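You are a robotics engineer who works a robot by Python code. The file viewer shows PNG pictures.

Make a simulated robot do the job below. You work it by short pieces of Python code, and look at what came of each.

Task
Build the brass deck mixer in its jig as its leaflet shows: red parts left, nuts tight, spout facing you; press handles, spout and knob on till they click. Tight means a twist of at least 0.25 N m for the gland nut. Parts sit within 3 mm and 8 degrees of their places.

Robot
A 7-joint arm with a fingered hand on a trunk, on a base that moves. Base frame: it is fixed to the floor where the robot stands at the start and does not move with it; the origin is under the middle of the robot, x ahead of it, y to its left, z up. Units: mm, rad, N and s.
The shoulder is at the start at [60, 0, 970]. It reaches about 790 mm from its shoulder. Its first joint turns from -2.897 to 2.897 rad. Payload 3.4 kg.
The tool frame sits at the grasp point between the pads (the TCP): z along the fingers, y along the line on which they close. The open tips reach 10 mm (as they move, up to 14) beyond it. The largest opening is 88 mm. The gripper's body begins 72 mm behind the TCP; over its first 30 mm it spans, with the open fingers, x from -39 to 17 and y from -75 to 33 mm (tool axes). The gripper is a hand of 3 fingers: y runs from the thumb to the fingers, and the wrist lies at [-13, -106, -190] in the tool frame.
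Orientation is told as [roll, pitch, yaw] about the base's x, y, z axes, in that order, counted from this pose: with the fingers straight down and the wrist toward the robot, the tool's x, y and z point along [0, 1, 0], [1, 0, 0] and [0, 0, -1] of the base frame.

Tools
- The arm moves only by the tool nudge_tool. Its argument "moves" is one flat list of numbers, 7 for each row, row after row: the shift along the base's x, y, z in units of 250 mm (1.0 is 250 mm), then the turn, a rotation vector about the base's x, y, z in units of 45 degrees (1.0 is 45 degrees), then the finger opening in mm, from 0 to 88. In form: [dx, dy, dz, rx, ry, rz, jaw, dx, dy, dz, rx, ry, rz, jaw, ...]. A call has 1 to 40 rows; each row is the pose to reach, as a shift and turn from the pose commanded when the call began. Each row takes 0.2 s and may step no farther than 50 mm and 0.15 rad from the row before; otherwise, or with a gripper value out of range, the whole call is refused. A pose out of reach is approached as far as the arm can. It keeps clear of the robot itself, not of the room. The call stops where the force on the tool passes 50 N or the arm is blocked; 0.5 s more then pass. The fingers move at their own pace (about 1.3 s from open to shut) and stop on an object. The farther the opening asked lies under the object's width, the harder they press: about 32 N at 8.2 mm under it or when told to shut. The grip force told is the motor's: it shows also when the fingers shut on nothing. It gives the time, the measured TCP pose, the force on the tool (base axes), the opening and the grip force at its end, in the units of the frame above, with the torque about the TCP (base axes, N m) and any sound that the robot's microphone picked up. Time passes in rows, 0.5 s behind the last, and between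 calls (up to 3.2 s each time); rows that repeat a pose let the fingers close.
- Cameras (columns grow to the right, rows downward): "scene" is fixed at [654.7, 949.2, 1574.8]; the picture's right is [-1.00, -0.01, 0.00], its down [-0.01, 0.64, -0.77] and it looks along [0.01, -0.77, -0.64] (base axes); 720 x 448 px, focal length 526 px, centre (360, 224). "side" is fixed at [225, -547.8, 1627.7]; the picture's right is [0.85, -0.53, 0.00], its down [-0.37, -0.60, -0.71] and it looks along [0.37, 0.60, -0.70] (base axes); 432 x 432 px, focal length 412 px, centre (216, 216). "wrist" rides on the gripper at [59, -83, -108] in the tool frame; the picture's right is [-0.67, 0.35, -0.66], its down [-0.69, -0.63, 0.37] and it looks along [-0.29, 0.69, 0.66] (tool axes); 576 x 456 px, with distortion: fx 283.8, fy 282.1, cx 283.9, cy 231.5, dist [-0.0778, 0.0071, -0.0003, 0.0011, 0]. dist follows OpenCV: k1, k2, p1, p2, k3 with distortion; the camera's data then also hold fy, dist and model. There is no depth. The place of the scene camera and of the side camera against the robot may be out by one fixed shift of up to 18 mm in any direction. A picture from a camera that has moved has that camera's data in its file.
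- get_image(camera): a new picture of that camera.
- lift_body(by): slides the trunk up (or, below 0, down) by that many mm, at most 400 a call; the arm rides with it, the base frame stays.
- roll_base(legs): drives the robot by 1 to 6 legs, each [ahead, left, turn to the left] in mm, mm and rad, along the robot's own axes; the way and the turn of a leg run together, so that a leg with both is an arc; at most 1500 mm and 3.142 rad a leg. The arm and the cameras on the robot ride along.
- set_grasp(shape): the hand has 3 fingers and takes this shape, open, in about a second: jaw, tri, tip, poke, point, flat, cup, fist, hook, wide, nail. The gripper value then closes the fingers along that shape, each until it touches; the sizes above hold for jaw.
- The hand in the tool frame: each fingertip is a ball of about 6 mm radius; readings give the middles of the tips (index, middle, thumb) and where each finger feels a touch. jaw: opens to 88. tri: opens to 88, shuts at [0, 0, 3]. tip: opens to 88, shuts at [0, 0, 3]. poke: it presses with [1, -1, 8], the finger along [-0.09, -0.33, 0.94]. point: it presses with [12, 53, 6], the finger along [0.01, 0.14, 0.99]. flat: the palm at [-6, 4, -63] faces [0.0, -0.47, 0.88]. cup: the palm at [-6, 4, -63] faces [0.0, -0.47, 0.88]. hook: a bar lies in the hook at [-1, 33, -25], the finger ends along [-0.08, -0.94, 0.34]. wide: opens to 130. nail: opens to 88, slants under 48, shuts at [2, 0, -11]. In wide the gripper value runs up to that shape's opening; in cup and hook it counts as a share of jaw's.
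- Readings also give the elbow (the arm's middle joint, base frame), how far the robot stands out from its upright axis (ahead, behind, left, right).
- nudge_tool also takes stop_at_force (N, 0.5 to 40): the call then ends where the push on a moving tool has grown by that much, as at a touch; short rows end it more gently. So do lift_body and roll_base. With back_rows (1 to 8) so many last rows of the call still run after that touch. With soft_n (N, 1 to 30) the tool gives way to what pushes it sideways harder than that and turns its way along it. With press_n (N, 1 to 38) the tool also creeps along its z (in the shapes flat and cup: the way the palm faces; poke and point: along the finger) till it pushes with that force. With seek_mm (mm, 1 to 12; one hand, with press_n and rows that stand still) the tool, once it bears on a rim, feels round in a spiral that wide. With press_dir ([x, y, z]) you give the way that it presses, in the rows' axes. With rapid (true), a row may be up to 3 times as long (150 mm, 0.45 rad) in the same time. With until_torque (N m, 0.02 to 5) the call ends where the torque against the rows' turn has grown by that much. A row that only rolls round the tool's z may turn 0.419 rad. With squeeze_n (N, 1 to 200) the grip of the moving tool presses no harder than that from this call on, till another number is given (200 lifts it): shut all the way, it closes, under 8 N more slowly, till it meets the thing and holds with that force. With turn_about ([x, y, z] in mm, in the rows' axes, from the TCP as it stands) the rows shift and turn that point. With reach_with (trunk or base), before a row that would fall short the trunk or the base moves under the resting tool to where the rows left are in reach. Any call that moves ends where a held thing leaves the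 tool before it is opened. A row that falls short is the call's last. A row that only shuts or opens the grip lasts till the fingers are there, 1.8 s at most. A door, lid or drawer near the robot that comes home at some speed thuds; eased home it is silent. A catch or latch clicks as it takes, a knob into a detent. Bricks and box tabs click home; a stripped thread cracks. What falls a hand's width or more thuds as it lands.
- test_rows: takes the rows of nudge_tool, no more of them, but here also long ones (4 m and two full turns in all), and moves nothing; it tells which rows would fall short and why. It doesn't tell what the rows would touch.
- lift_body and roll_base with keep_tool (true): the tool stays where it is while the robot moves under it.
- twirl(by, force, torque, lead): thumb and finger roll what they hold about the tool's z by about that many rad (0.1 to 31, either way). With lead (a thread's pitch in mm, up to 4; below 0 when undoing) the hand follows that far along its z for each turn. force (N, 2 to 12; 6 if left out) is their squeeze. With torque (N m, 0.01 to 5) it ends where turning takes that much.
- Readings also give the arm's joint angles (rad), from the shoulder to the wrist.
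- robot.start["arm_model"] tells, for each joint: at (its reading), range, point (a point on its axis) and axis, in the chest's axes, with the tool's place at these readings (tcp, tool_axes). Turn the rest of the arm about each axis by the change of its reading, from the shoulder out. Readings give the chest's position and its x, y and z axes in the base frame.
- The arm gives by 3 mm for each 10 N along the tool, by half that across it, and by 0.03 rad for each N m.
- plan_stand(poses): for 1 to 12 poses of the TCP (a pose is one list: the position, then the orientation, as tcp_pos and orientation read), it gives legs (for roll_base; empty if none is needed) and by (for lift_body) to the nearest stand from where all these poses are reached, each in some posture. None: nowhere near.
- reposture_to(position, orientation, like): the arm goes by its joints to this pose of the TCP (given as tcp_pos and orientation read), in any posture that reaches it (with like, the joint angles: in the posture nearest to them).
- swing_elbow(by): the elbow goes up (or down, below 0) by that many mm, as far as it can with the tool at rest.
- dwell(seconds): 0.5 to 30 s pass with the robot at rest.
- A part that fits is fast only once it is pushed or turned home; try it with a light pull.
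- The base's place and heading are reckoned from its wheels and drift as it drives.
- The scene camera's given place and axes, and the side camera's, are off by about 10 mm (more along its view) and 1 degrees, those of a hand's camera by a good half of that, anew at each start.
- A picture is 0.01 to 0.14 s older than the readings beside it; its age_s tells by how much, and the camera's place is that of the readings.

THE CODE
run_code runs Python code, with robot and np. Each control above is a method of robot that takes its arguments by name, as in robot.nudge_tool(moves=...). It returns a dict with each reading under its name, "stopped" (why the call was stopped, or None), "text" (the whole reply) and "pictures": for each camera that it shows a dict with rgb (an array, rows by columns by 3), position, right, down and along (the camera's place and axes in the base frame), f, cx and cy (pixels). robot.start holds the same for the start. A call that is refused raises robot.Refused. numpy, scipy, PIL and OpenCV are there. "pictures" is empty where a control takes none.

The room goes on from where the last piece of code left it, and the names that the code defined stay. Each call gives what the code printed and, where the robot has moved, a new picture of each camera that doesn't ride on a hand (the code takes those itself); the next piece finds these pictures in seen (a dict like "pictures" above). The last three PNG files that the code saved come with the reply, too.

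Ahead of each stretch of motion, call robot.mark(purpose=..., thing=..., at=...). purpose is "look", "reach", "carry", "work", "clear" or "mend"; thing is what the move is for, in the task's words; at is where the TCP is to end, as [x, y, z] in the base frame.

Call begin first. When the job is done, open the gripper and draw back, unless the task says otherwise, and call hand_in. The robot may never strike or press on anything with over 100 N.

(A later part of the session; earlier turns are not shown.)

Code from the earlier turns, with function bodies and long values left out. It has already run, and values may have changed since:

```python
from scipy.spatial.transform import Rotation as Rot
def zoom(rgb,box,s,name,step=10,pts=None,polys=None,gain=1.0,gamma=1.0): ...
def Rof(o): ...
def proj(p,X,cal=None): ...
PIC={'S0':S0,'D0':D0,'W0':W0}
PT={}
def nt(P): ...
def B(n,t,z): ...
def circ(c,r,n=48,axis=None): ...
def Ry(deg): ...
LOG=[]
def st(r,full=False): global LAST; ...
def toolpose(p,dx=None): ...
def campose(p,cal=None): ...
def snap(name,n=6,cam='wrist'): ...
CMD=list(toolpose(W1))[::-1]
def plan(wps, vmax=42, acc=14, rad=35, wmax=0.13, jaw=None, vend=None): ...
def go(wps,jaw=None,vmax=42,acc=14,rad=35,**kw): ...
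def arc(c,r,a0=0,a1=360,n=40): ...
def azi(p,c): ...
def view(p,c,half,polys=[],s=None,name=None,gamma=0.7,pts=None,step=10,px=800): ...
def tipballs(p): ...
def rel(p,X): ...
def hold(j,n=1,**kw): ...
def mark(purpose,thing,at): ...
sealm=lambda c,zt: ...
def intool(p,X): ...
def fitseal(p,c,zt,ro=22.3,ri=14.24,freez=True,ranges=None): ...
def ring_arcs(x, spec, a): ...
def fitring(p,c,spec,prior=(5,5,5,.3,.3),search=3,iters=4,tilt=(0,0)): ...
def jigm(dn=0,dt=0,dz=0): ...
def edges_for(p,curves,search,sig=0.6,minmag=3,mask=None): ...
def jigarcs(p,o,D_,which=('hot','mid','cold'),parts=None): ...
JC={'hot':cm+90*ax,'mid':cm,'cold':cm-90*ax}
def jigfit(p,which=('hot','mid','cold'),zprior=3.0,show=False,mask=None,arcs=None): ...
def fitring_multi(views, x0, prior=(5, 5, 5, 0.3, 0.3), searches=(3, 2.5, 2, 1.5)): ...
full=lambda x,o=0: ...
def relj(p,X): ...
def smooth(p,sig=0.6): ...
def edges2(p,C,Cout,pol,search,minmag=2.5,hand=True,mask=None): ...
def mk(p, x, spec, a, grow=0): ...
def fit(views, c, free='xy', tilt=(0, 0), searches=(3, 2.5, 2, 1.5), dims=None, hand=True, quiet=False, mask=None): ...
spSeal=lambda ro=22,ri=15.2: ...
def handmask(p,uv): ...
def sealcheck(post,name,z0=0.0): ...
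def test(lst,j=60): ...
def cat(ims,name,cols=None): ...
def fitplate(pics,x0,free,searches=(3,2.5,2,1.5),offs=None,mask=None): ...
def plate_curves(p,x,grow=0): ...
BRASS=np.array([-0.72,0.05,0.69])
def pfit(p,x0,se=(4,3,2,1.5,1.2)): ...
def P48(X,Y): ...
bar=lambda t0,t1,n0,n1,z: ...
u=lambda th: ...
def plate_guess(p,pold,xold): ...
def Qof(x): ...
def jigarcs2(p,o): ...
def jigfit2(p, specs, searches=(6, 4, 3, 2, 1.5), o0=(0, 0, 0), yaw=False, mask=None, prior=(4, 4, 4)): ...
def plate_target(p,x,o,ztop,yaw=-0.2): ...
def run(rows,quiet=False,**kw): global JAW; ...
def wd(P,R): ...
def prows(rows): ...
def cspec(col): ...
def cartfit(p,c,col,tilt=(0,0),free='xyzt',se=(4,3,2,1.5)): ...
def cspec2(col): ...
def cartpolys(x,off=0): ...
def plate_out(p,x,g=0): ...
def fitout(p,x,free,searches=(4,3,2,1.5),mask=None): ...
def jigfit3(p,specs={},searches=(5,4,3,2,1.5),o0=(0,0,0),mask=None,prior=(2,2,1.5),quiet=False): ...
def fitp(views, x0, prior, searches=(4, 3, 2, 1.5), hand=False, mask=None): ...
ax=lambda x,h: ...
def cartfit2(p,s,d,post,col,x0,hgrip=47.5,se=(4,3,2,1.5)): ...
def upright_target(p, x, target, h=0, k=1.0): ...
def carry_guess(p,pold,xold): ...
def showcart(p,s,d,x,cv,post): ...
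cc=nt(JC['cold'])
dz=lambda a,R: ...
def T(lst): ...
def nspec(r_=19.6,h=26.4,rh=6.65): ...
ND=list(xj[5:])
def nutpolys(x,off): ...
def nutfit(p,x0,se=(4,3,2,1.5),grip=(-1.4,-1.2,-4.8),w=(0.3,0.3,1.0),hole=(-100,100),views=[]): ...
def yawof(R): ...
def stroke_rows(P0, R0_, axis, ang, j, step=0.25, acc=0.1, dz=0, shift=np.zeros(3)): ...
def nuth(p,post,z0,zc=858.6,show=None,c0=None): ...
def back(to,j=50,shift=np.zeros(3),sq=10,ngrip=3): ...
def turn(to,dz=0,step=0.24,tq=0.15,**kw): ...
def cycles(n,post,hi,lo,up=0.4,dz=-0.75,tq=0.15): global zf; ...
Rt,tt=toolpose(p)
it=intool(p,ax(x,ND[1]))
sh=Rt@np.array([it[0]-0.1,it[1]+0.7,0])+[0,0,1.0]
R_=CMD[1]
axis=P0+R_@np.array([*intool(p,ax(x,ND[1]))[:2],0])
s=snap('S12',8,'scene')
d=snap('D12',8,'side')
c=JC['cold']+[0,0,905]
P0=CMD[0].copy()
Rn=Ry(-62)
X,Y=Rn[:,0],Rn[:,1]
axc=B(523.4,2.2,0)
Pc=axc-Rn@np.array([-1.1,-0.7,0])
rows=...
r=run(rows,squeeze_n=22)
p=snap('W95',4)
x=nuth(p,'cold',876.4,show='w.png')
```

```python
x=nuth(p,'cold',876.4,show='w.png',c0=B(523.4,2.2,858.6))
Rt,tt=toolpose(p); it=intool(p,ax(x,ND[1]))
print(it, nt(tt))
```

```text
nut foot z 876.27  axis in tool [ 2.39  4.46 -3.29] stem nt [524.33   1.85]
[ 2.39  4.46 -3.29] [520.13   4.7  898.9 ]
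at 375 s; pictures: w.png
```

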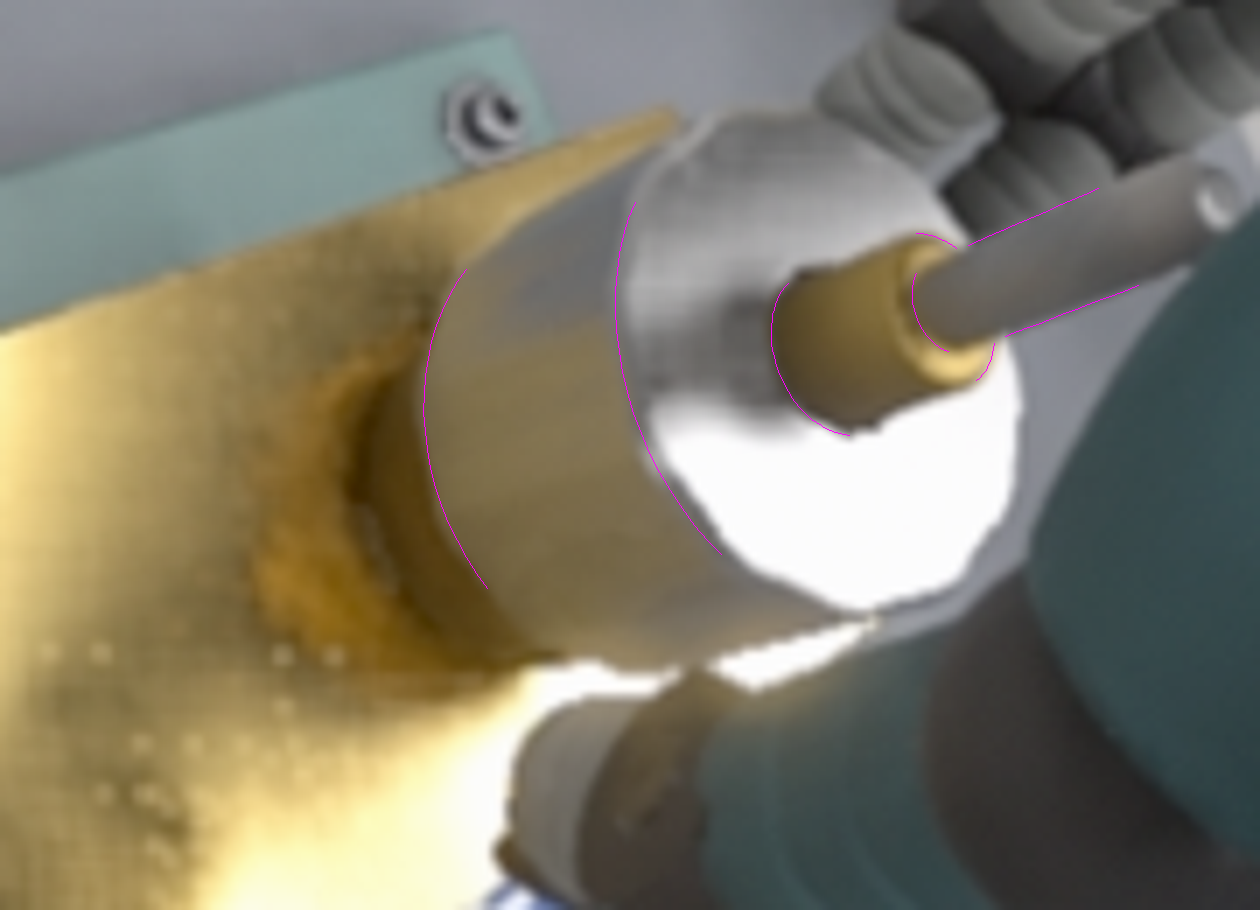

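```python
P0=CMD[0].copy(); R_=CMD[1]
sh=Rt@np.array([it[0]+0.3,it[1]+0.8,0])+[0,0,-2.5]
r=run([(P0+0.6*sh,R_,48),(P0+sh,R_,46),(P0+sh,R_,46)]+[(P0+sh,R_,0)]*5,squeeze_n=24)
p=snap('W96',4); x=nuth(p,'cold',876.4,show='w.png')
```

```text
t=377.6 pos=[516.2 -92.6 896.6] nt=[524.4  -0.4] ori=[ -0.1   0.1 -62.5] F=[1.4, -0.6, 0.3] T=[-0.01, -0.01, -0.06] gap=28.8 ff=24.1 tips [[6.6, 21.7, 3.7], [-8.4, 19.1, 3.6], [0.5, -24.5, 1.7]] | mean force: [0.24, -0.32, 0.16] ; touch: [[4.3, 17.8, 3.4], [-8.5, 16.5, 2.9], [0.7, -21.0, 2.6]] ; joints allow a turn about the tool's z of: [1.92, -3.491] | stopped: None
   cmd nt [529.53  -1.31 894.49] err [-4.85  1.76  2.11] rows 8 q [1.026, -0.468, 0.637, 2.293, -0.29, 0.827, 1.04] chest z 909.0
   nut foot z 876.26  axis in tool [ 0.67 -0.7  -5.8 ] stem nt [523.94   0.86]
at 378 s; pictures: scene, side, w.png
```

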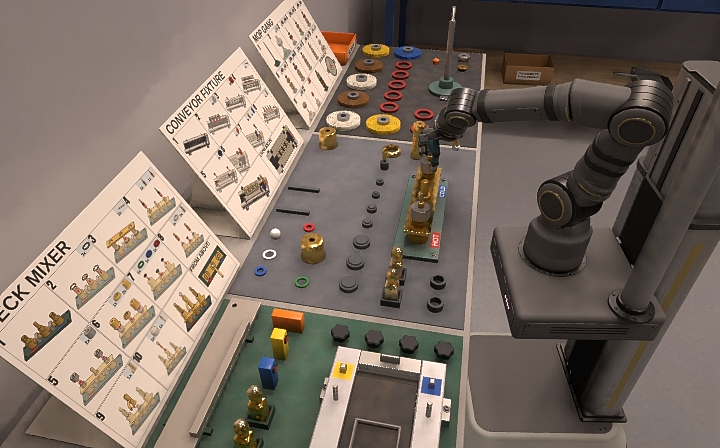

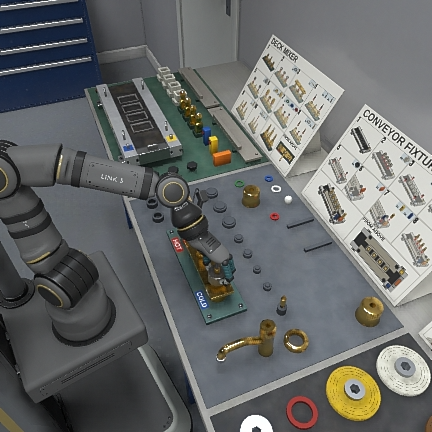

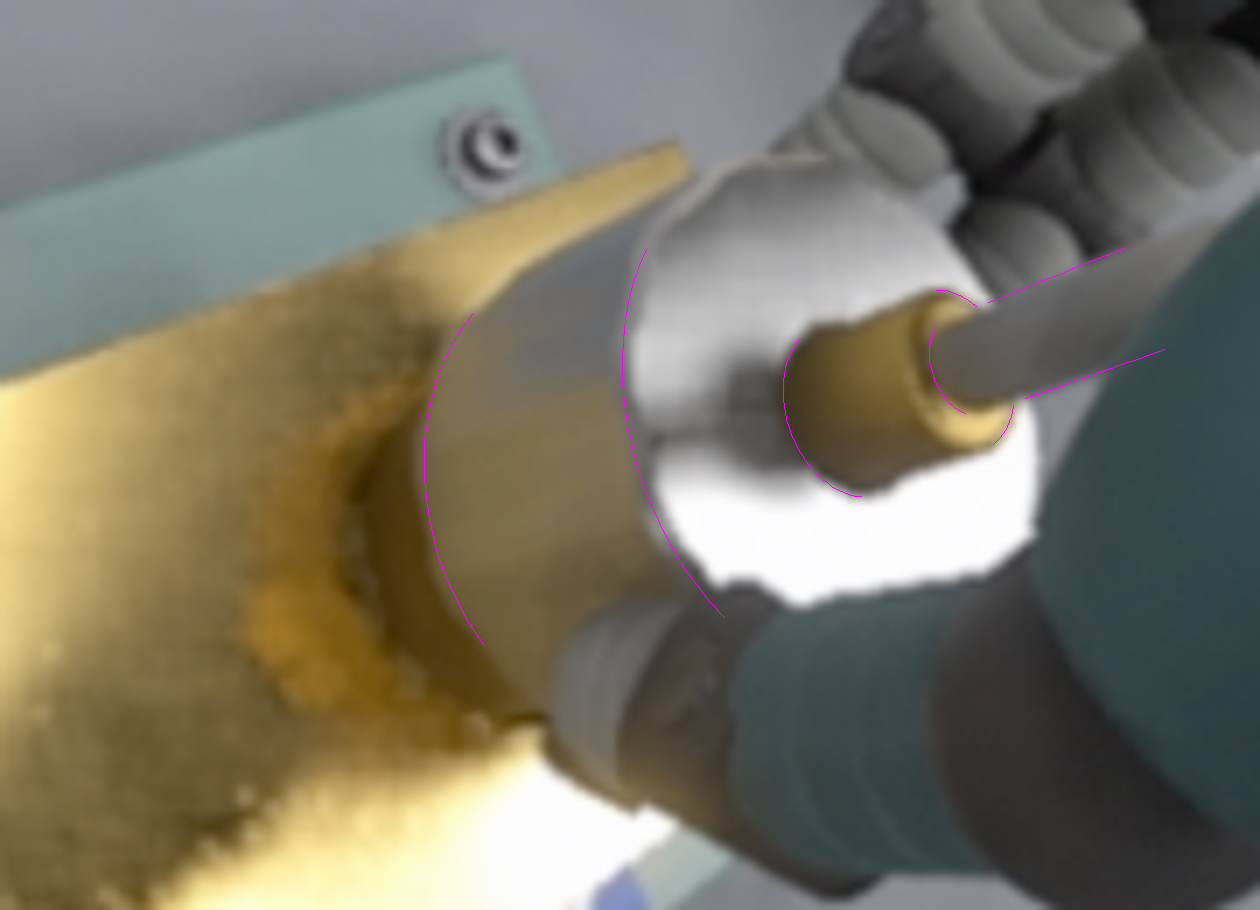

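```python
mark("work","gland nut (tighten, COLD post)",B(cc[0],cc[1],896))
P0=CMD[0].copy(); R_=CMD[1]; axis=P0+R_@np.array([0.4,-0.7,0])
rows=stroke_rows(P0,R_,axis,-np.radians(20),0,step=0.05,acc=0.12)
r=run(rows)
p=snap('W97',4); x=nuth(p,'cold',876.4,show='w.png')
```

```text
t=379.9 pos=[516.5 -92.4 896.2] nt=[524.7  -0.2] ori=[  0.1  -0.1 -81.6] F=[2.8, -1.8, 0.4] T=[-0.01, 0.0, 0.43] gap=27.6 ff=24.1 tips [[6.4, 20.6, 2.5], [-9.3, 20.4, 3.3], [-5.5, -24.1, 1.5]] | touch: [[5.3, 17.9, 2.8], [-6.9, 17.9, 2.7], [-5.1, -20.0, 2.2]] ; joints allow a turn about the tool's z of: [1.571, -3.84] | stopped: None
   cmd nt [529.25  -1.26 894.49] err [-4.29  1.86  1.71] rows 8 q [1.201, -0.387, 0.873, 2.183, -0.375, 1.035, 1.433] chest z 909.0
   nut foot z 875.78  axis in tool [-1.14 -0.85 -6.08] stem nt [523.02   0.86]
at 380 s; pictures: scene, side, w.png
```

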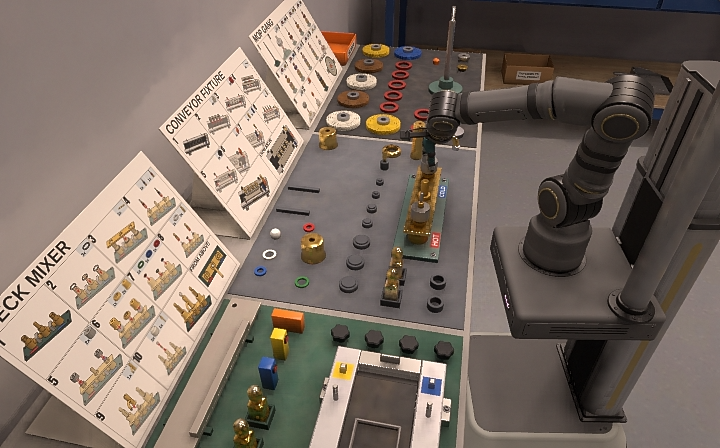

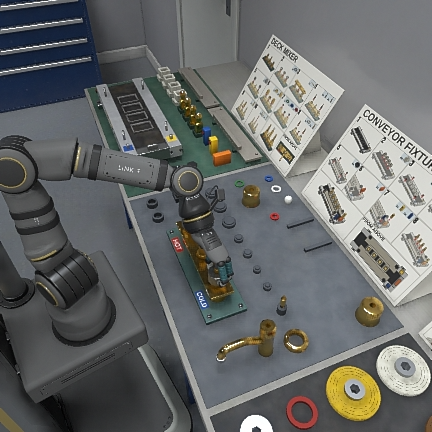

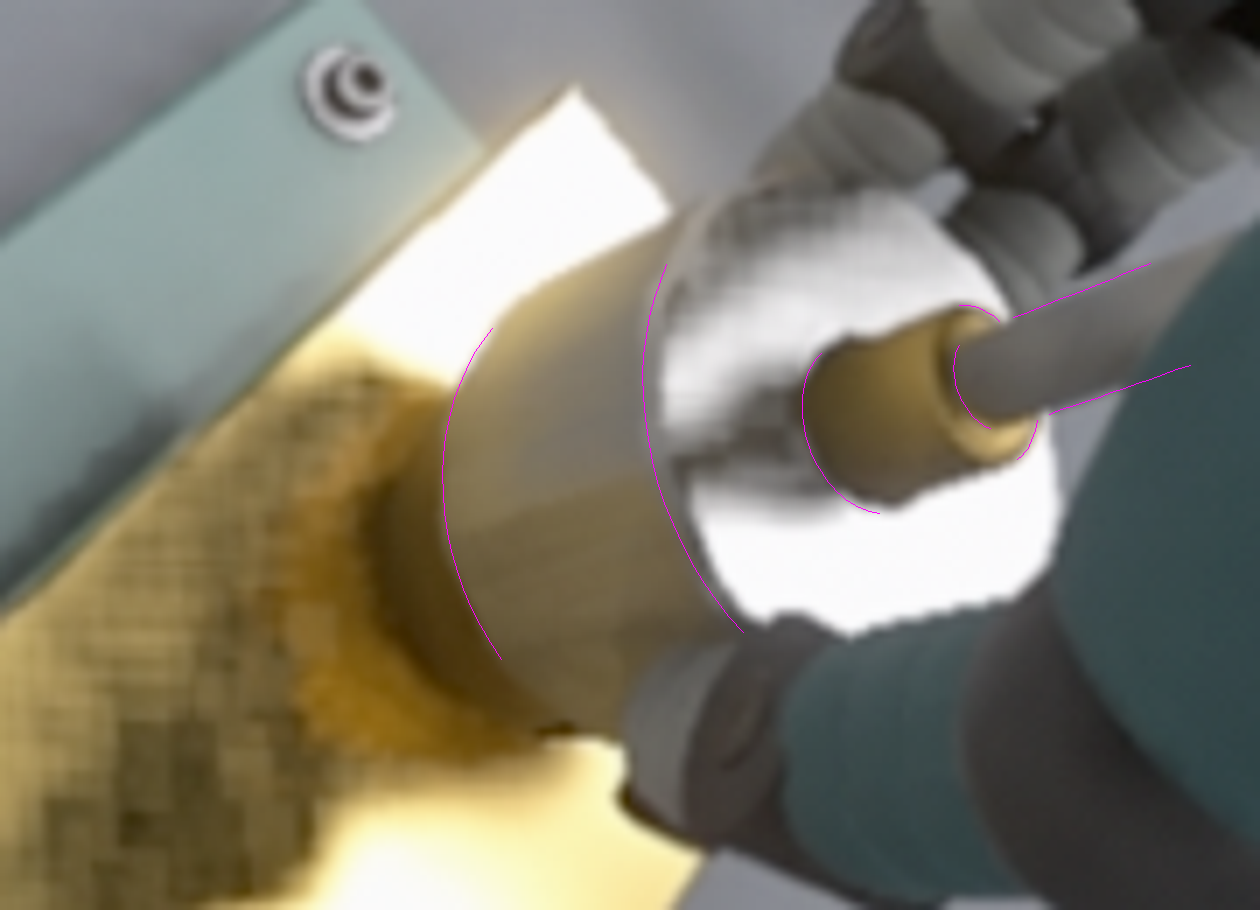

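```python
def best(X,n=4,margin=30):
    L=[]
    for nm,p in PIC.items():
        if p['cam']!='wrist' or nm=='tmp': continue
        try:
            cp=campose(p); dd=(X-cp[1])@cp[0][:,2]; uv=proj(p,X)
            if dd>30 and margin<uv[0]<576-margin and margin<uv[1]<456-margin and not handmask(p,uv[None])[0] and np.linalg.norm((X-cp[1])/np.linalg.norm(X-cp[1])-cp[0][:,2])<1: L.append((round(np.linalg.norm(X-cp[1])),nm,np.round(uv)))
        except Exception as e: pass
    return sorted(L,key=lambda a:a[0])[:n]
for k in ('shA','shB','collar','spout'): print(k,best(PT[k]-[0,0,10 if k!='collar' else 0],8))
print('rod',best(B(642,-87,845),8))
```

```text
shA [(206, 'W88', array([398., 350.])), (216, 'W87', array([379., 354.])), (417, 'W94', array([234.,  43.])), (455, 'W34', array([384., 160.])), (463, 'W33', array([372., 166.])), (500, 'W1', array([321., 231.])), (554, 'W19', array([448., 377.])), (565, 'W80', array([477., 419.]))]
shB [(208, 'W13', array([349., 182.])), (209, 'W14', array([348., 182.])), (216, 'W24', array([210.,  41.])), (217, 'W27', array([208.,  43.])), (221, 'W12', array([325., 200.])), (239, 'W77', array([267.,  60.])), (246, 'W76', array([258.,  79.])), (324, 'W18', array([282.,  72.]))]
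collar [(291, 'W91', array([93., 85.])), (328, 'W97', array([232., 124.])), (343, 'W94', array([282., 178.])), (343, 'W96', array([277., 160.])), (350, 'W95', array([277., 158.])), (387, 'W75', array([328., 361.])), (393, 'W1', array([256., 300.])), (403, 'W11', array([422., 356.]))]
spout [(235, 'W32', array([439., 391.])), (240, 'W91', array([222.,  64.])), (266, 'W31', array([455., 366.])), (267, 'W30', array([455., 365.])), (268, 'W29', array([442., 362.])), (271, 'W28', array([432., 367.])), (272, 'W97', array([328., 136.])), (274, 'W92', array([420., 337.]))]
rod [(214, 'W91', array([ 53., 122.])), (250, 'W97', array([194., 116.])), (267, 'W94', array([250., 161.])), (268, 'W96', array([243., 139.])), (275, 'W95', array([244., 137.])), (279, 'W34', array([353., 216.])), (290, 'W33', array([336., 222.])), (294, 'W92', array([333., 242.]))]
at 380 s; pictures: none, as the robot has not moved
```

```python
cat([view(PIC['W13'],PT['shB']-[0,0,22],42,px=600,step=0),view(PIC['W77'],PT['shB']-[0,0,22],42,px=600,step=0),view(PIC['W88'],PT['shA']-[0,0,22],42,px=600,step=0),
     view(PIC['W91'],PT['collar'],36,px=600,step=0),view(PIC['W97'],PT['collar'],36,px=600,step=0),view(PIC['W75'],PT['collar'],36,px=600,step=0)],'a.png',3)
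cat([view(PIC['W91'],B(642,-87,838),42,px=600,step=0),view(PIC['W94'],B(642,-87,838),42,px=600,step=0),view(PIC['W92'],B(642,-87,838),42,px=600,step=0),
     view(PIC['W91'],PT['spout']-[0,0,45],65,px=600,step=0),view(PIC['W92'],PT['spout']-[0,0,45],75,px=600,step=0),view(PIC['W28'],PT['spout']-[0,0,45],75,px=600,step=0)],'b.png',3)
```

```text
at 380 s; pictures: a.png, b.png
```

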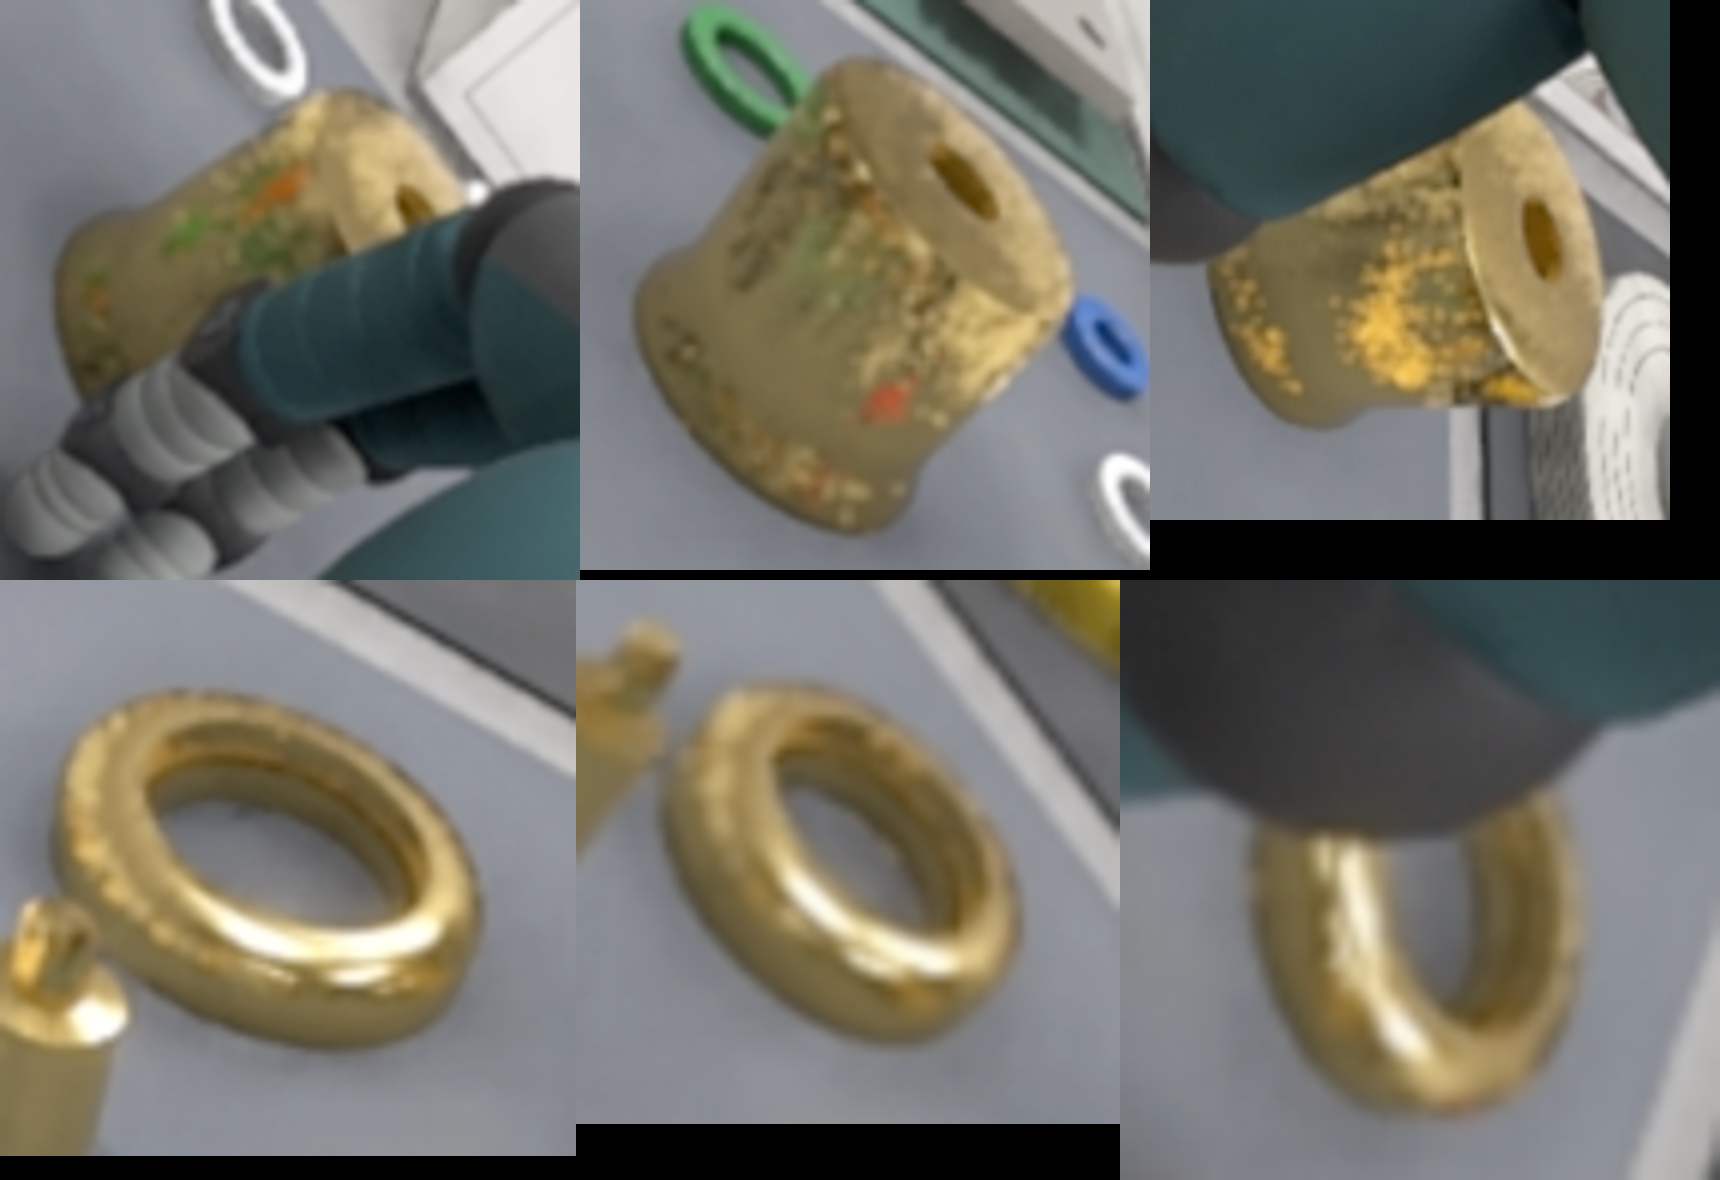

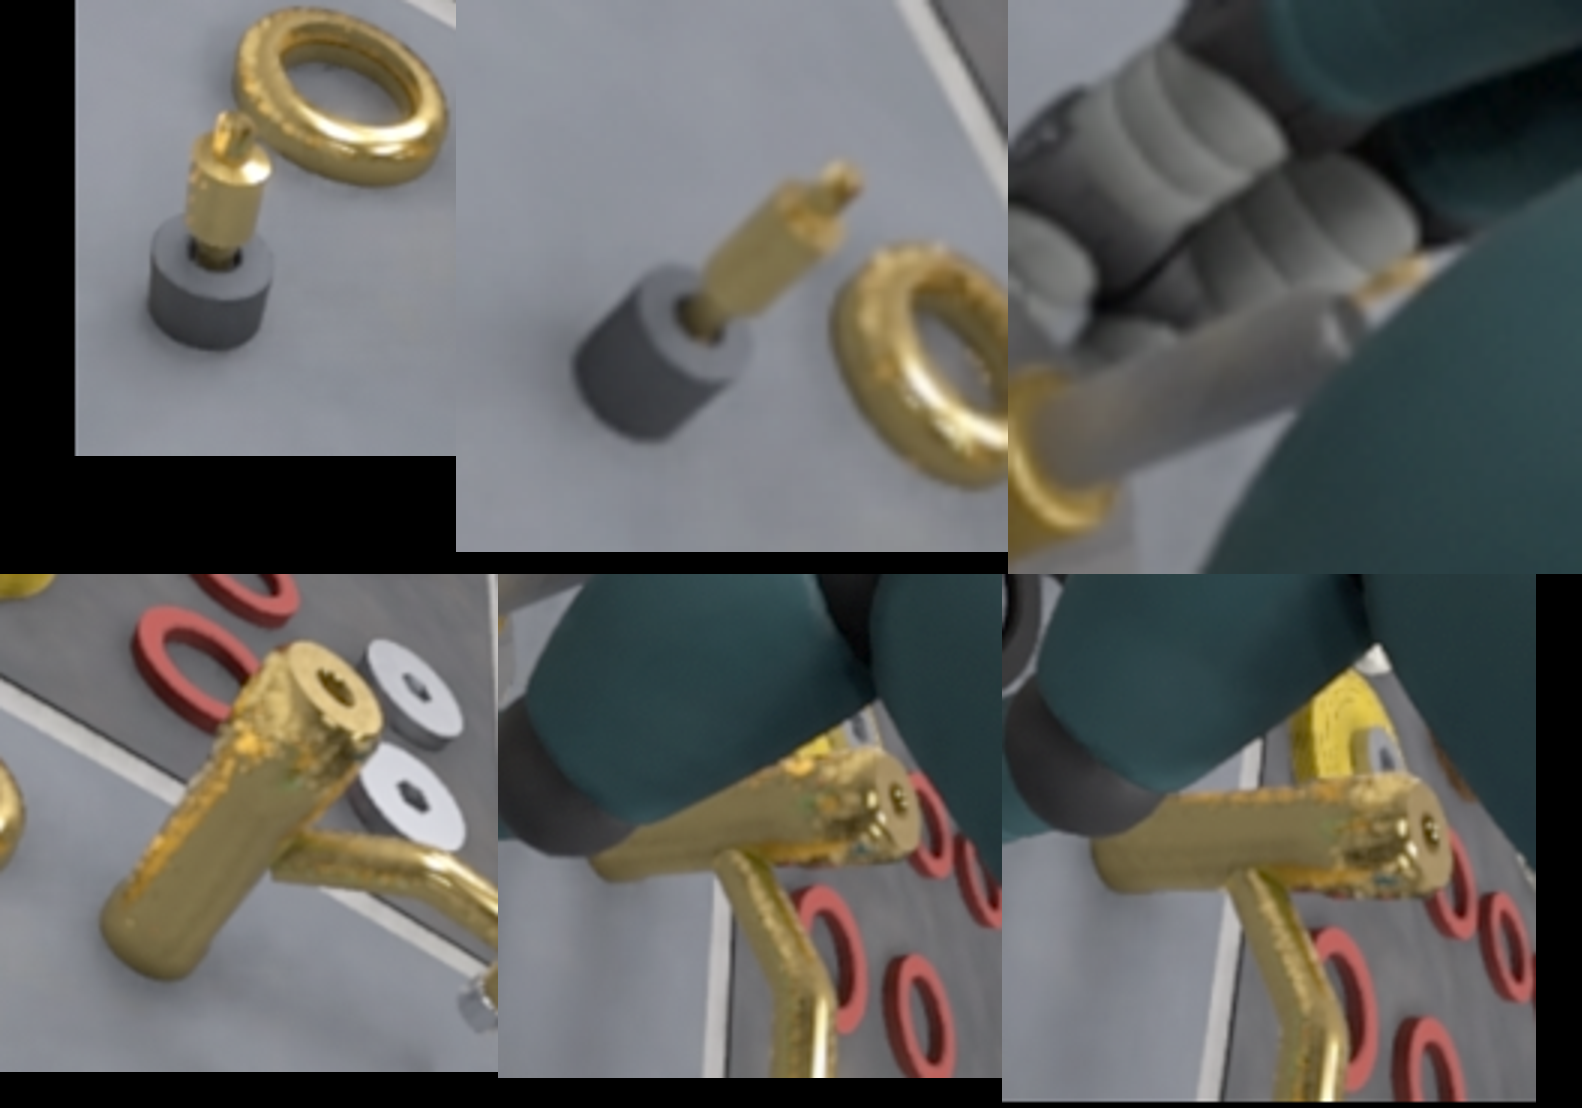

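```python
def sspec(r0=27,r1=24,rt=23,H=45.4,rh=6.6): return [(r0,0.5,-70,70,BRASS),('L',r1,14,r1,34,1,BRASS),('L',r1,14,r1,34,-1,BRASS),(rt,H-0.7,130,230,BRASS),(rh,H,0,360,1)]
c=PT['shB'].copy(); c[2]=803.6
xB,cv=fit([(PIC['W77'],sspec),(PIC['W75'],sspec),(PIC['W24'],sspec),(PIC['W67'],sspec)],c,'xy',dims=[27,24,23,45.4,6.6],searches=(4,3,2,1.5))
SD=list(xB[5:])
c=PT['shA'].copy(); c[2]=803.6
xA,cva=fit([(PIC['W88'],sspec(*SD)),(PIC['W34'],sspec(*SD)),(PIC['W94'],sspec(*SD))],c,'xy',searches=(4,3,2,1.5))
def kspec(r0=25,h0=7,rt=22,H=12,ri=15.5): return [(r0,0.7,-70,70,BRASS),(r0,h0,75,100,BRASS),(r0,h0,-100,-75,BRASS),(rt,H,140,220,BRASS),(ri,0.3,140,220,-BRASS),(ri+0.5,H,-50,50,-BRASS)]
c=PT['collar'].copy(); c[2]=803.6
xK,cvk=fit([(PIC['W91'],kspec),(PIC['W97'],kspec),(PIC['W75'],kspec),(PIC['W94'],kspec)],c,'xy',dims=[25,7,22,12,15.5],searches=(4,3,2,1.5))
KD=list(xK[5:])
cat([view(PIC['W77'],xB[:3]+[0,0,22],42,px=600,step=0,polys=cv[0]),view(PIC['W24'],xB[:3]+[0,0,22],42,px=600,step=0,polys=cv[2]),view(PIC['W88'],xA[:3]+[0,0,22],42,px=600,step=0,polys=cva[0]),
     view(PIC['W91'],PT['collar'],36,px=600,step=0,polys=cvk[0]),view(PIC['W97'],PT['collar'],36,px=600,step=0,polys=cvk[1]),view(PIC['W94'],PT['collar'],36,px=600,step=0,polys=cvk[3])],'a.png',3)
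```

```text
fit nt [738.11 269.43 803.6 ]  in tool [ 92.64 132.2   22.48] dims [27.07 23.5  21.63 46.09  6.36] res 0.38 n 759
fit nt [ 816.08 -171.49  803.6 ]  in tool [-95.2   17.48  21.96]  res 0.38 n 459
fit nt [ 636.22 -165.71  803.6 ]  in tool [179.36  88.22 101.53] dims [25.51  7.34 20.49 14.54 16.82] res 0.23 n 393
at 380 s; pictures: a.png
```

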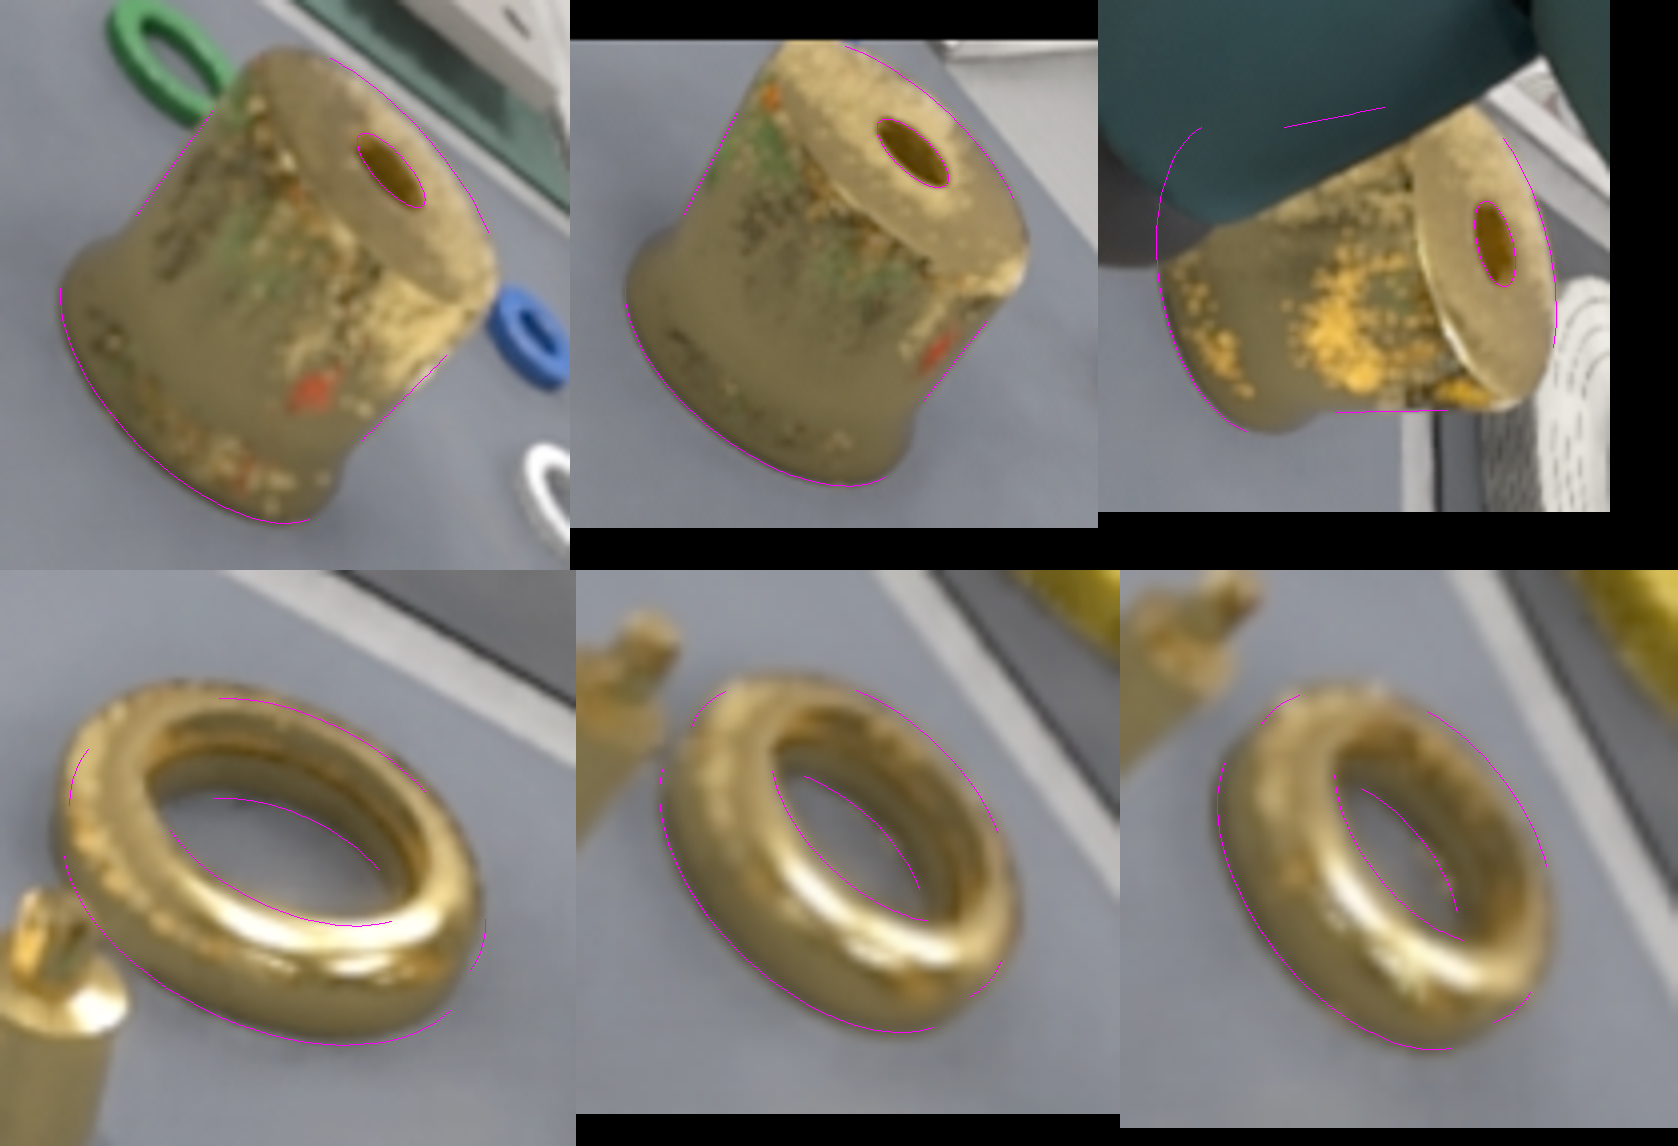

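```python
CMD[0]=np.array(LAST['tcp_pos'])+B(0.3,0.3,1.3)
mark("clear","gland nut",B(545,2,945))
pc=CMD[0].copy(); Rc=CMD[1]; xt=Rc[:,0]
rows=[(pc,Rc,54),(pc+[0,0,8],Rc,56),(pc+[0,0,25]+3*xt,Rc,58),(pc+[0,0,42]+12*xt,Rc,60),(pc+[0,0,50]+22*xt,Rc,62)]
r=run(rows)
PIC['W98']=snap('W98',4)
sA=nt(xA[:3])
rows=plan([(B(680,-70,935),Ry(-52),60),(B(sA[0]-22,sA[1]+8,880),Ry(-27),15),(B(sA[0]-1,sA[1]+1,864),Ry(-25),8),(B(sA[0],sA[1]+1,855),Ry(-25))],vmax=44,acc=13,jaw=66,wmax=0.14)
prows(rows); test([(r_[0],r_[1]) for r_ in rows]+[(B(sA[0],sA[1]+1,840),Ry(-25))])
```

```text
t=382.6 pos=[539.9 -94.3 945.3] nt=[548.1   2.1] ori=[  0.1   0.  -82.4] F=[-1.0, 0.0, 0.1] T=[0.03, 0.01, -0.02] gap=61.0 ff=0.0 tips [[4.4, 37.9, 3.6], [-9.1, 37.0, 3.9], [0.3, -36.5, 2.2]] | joints allow a turn about the tool's z of: [1.222, -3.491] | stopped: None
   cmd nt [546.79   3.18 947.5 ] err [ 1.07 -1.33 -2.2 ] rows 5 q [1.229, -0.305, 0.901, 1.972, -0.408, 1.197, 1.41] chest z 909.0
[555.   -1.3 946.7] yaw -80.1 j 66 wd 302
[574.6 -12.1 944.9] yaw -75.7 j 66 wd 314
[604.8 -28.7 942.1] yaw -68.9 j 66 wd 335
[639.7 -48.1 938.5] yaw -61.0 j 66 wd 361
[673.3 -68.8 932.1] yaw -53.2 j 66 wd 389
[707.3 -92.8 921.2] yaw -46.0 j 66 wd 422
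[ 739.  -118.3  906.6] yaw -39.1 j 66 wd 457
[ 770.3 -144.   891.4] yaw -32.2 j 66 wd 494
[ 794.9 -162.7  878.7] yaw -26.7 j 66 wd 525
[ 812.9 -169.7  864.5] yaw -25.0 j 66 wd 545
[ 816.1 -170.5  855. ] yaw -25.0 j 66 wd 548
every row is in reach
at 383 s; pictures: scene, side
```

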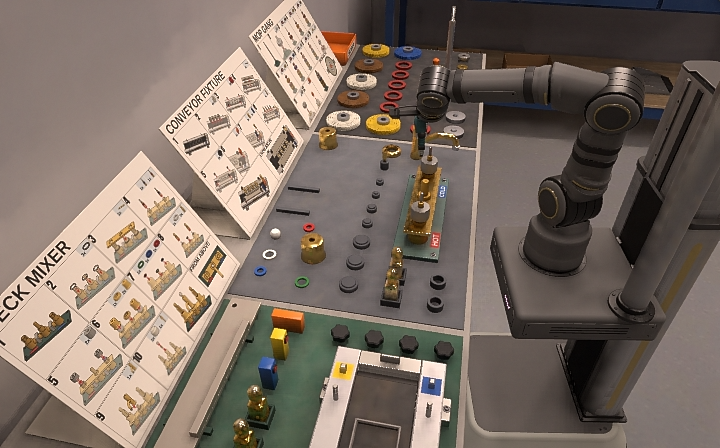

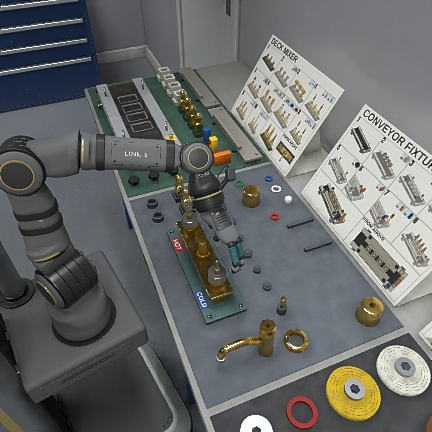

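```python
mark("reach","shroud",B(sA[0],sA[1],841))
r=run(rows)
p=snap('W99')
def shspec(): 
    r0,r1,rt,H,rh=SD; return [(r0,0.5,-70,40,BRASS),('L',r1,14,r1,34,-1,BRASS),(rt,H-0.7,130,230,BRASS),(rh,H,0,360,1)]
x99,cv=fit([(p,shspec())],xA[:3],'xy',searches=(6,5,4,3,2,1.5))
x99b,cv=fit([(p,shspec())],x99[:3],'xyz',searches=(3,2,1.5))
zoom(p['rgb'],(160,180,370,360),6,'w.png',step=0,gamma=0.7,polys=[proj(p,C) for C in cv[0]])
```

```text
t=385.5 pos=[ 774.8 -309.   854. ] nt=[ 817. -168.] ori=[ -0.1   0.  -25.6] F=[-0.4, 0.0, 0.4] T=[0.01, 0.0, -0.01] gap=64.8 ff=0.0 tips [[4.1, 38.8, 4.2], [-9.0, 39.2, 4.2], [0.3, -39.6, 1.8]] | joints allow a turn about the tool's z of: [0.524, -0.349] | stopped: None
   cmd nt [ 816.08 -170.49  855.  ] err [ 1.39  2.26 -1.  ] rows 11 q [0.911, 1.098, 0.918, 0.649, -0.942, 0.977, 0.26] chest z 908.7
fit nt [ 816.97 -171.36  803.6 ]  in tool [-2.67  1.63 50.25]  res 0.25 n 158
fit nt [ 816.88 -171.23  803.82]  in tool [-2.6   1.48 50.03]  res 0.25 n 158
at 385 s; pictures: scene, side, w.png
```

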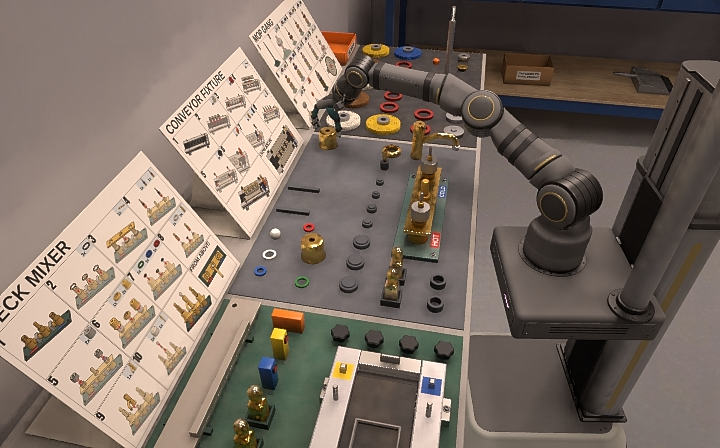

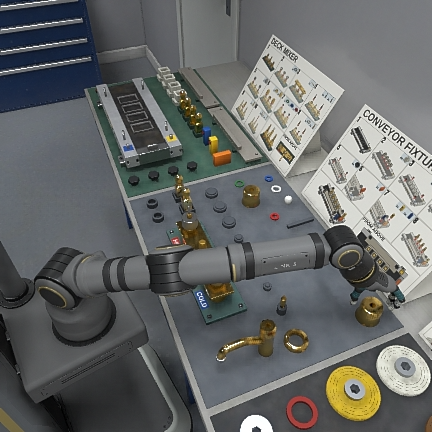

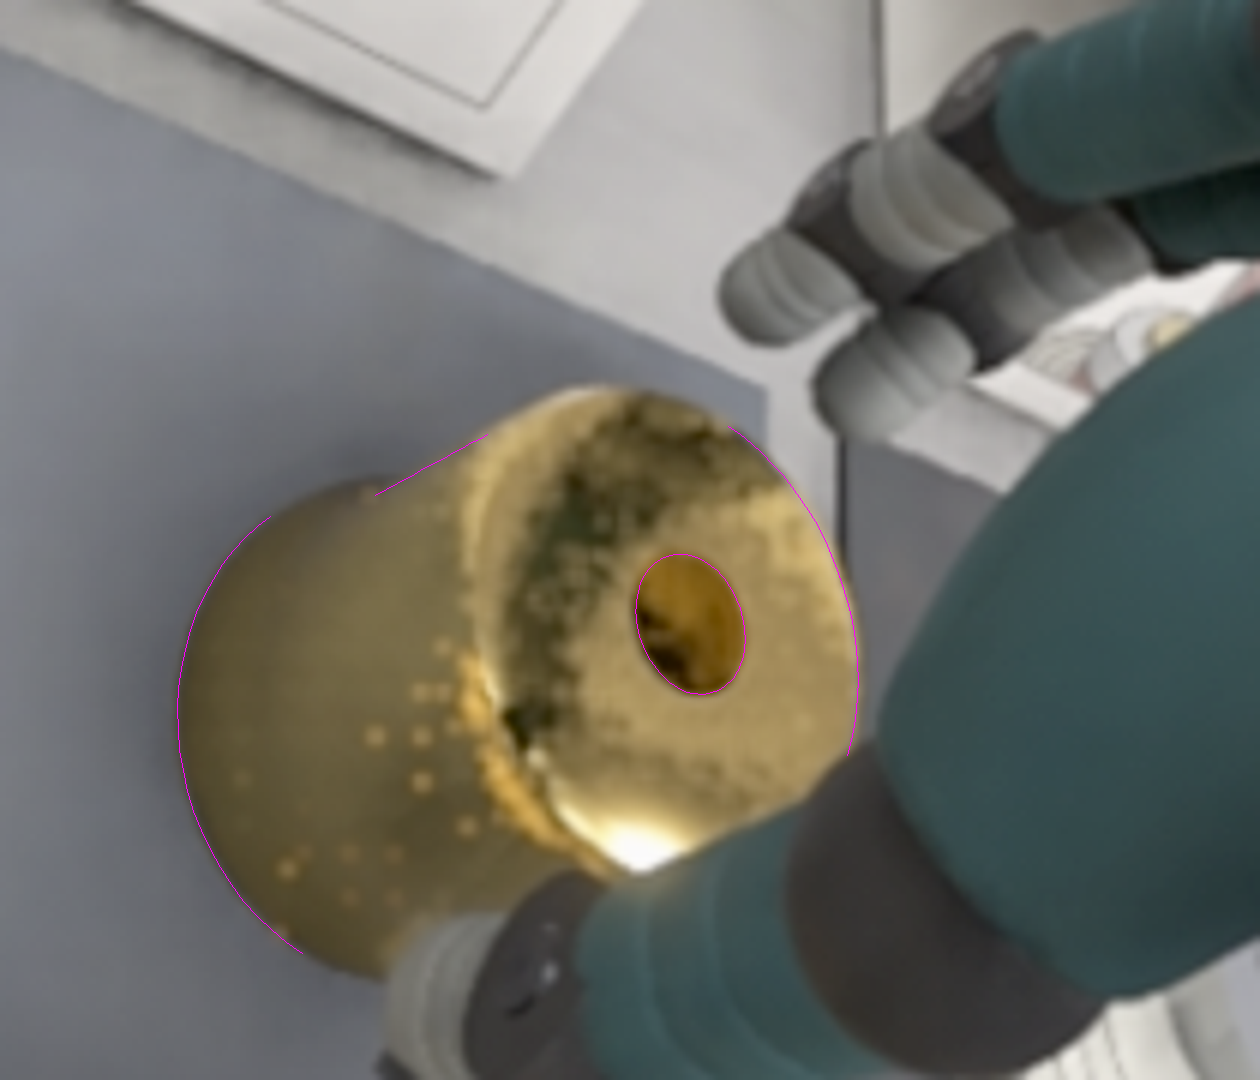

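```python
print([l for l in LAST['text'].split('\n') if l.startswith('elbow')])
Rt,tt=toolpose(p); Rd=Ry(-25); Rc=Rd@Rt.T@CMD[1]
Pd=rel(p,x99b[:3]+[0,0,SD[3]]-Rd@np.array([-0.8,-0.8,-7.5])); print(nt(Pd))
r=go([(Pd,Rc)],jaw=lambda u:66-10*u,vmax=10,acc=5)
r=hold(0,4,squeeze_n=12)
p=snap('W100'); Rt,tt=toolpose(p)
def shfit(p,x0,grip=(-0.8,-0.8,-8),w=(0.3,0.3,0.4),se=(4,3,2,1.5),views=[],hole=(0,360)):
    r0,r1,rt,H,rh=SD
    sp=[(r0,0.5,-70,40,0),('L',r1,14,r1,34,-1,0),(rt,H-0.7,130,190,0),(rh,H,hole[0],hole[1],1)]
    pri=lambda x:np.concatenate([(intool(p,ax(x,H))-grip)*np.array(w),x[3:5]*6])
    return fitp([(p,sp)]+views,x0,pri,searches=se,hand=True)
x100,cv=shfit(p,np.array(list(tt+Rt@[-0.8,-0.8,38])+[0,0]))
print('top in tool',intool(p,ax(x100,SD[3])))
zoom(p['rgb'],(160,180,370,360),5,'w.png',step=0,gamma=0.7,polys=[proj(p,C) for C in cv[0]])
n0=nt(CMD[0]); Rc=CMD[1]; Y0=-5
Ph=JC['cold']+[0,0,950]-Ry(Y0)@np.array([-0.6,-0.8,0])
rows=[(CMD[0]+[0,0,3],Rc,0)]
c0=CMD[0]; CMD[0]=rows[-1][0]
rows+=plan([(B(n0[0]-10,n0[1]+4,868),Ry(-25),20),(B(665,-55,985),Ry(-15),60),(Ph+[0,0,42],Ry(Y0),10),(Ph+[0,0,20],Ry(Y0))],vmax=42,acc=12,jaw=0,wmax=0.147); CMD[0]=c0
rows+=[(Ph+[0,0,8],Ry(Y0),0),(Ph,Ry(Y0),0)]
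prows(rows); test([(r_[0],r_[1]) for r_ in rows],0)
```

```text
['elbow: [405.6, -112.5, 1010.3]']
[ 817.34 -173.23  843.57]
t=386.6 pos=[ 774.4 -313.2  842.8] nt=[ 817.4 -172.2] ori=[ -0.1   0.1 -25.1] F=[0.0, -0.6, -0.1] T=[0.03, 0.01, 0.02] gap=55.9 ff=0.1 tips [[5.2, 33.9, 3.9], [-8.9, 33.6, 3.6], [-0.1, -34.7, 1.7]] | joints allow a turn about the tool's z of: [0.524, -0.349] | stopped: None
   cmd nt [ 817.34 -173.23  843.57] err [ 0.22  0.98 -0.77] rows 2 q [0.913, 1.124, 0.915, 0.639, -0.939, 0.96, 0.239] chest z 908.7
t=389.3 pos=[ 774.5 -312.9  843. ] nt=[ 817.4 -171.9] ori=[ -0.1   0.1 -25.1] F=[-0.7, 0.3, -0.4] T=[0.06, 0.02, 0.04] gap=40.2 ff=11.8 tips [[5.7, 24.9, 2.9], [-10.5, 24.8, 2.8], [-0.1, -29.3, 1.9]] | mean force: [-0.2, 0.15, 0.01] ; touch: [[3.5, 21.6, 2.8], [-7.8, 21.2, 3.3], [-0.6, -26.0, 2.6]] ; joints allow a turn about the tool's z of: [0.524, -0.175] | stopped: None
   cmd nt [ 817.34 -173.23  843.57] err [ 0.32  1.28 -0.57] rows 4 q [0.913, 1.121, 0.913, 0.642, -0.939, 0.96, 0.243] chest z 908.7
fitp nt [ 815.92 -171.3   805.16] tilt(nt) [-0.73  0.99] in tool [ 0.45 -1.62 36.93] res 0.13 n 137 prior [ 0.5  -0.52 -0.46 -0.12 -0.06]
top in tool [ 0.88 -2.52 -9.15]
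[ 817.3 -173.2  846.6] yaw -24.5 j 0 wd 551
[ 813.4 -171.6  854.6] yaw -24.7 j 0 wd 546
[ 802.  -164.6  871.3] yaw -25.0 j 0 wd 533
[ 780.7 -147.8  889.9] yaw -23.1 j 0 wd 507
[ 754.4 -126.8  911.5] yaw -21.3 j 0 wd 475
[ 728.1 -105.6  933.1] yaw -19.4 j 0 wd 442
[701.8 -84.5 954.7] yaw -17.6 j 0 wd 411
[672.5 -64.1 972.8] yaw -15.5 j 0 wd 376
[639.  -45.4 984. ] yaw -13.2 j 0 wd 340
[602.7 -29.1 988.1] yaw -10.6 j 0 wd 301
[565.8 -13.8 989.9] yaw -8.0 j 0 wd 263
[535.4  -1.1 991.4] yaw -5.8 j 0 wd 232
[523.8   3.7 979.1] yaw -5.0 j 0 wd 220
[523.8   3.7 970. ] yaw -5.0 j 0 wd 220
[523.8   3.7 958. ] yaw -5.0 j 0 wd 220
[523.8   3.7 950. ] yaw -5.0 j 0 wd 220
every row is in reach
at 389 s; pictures: scene, side, w.png
```

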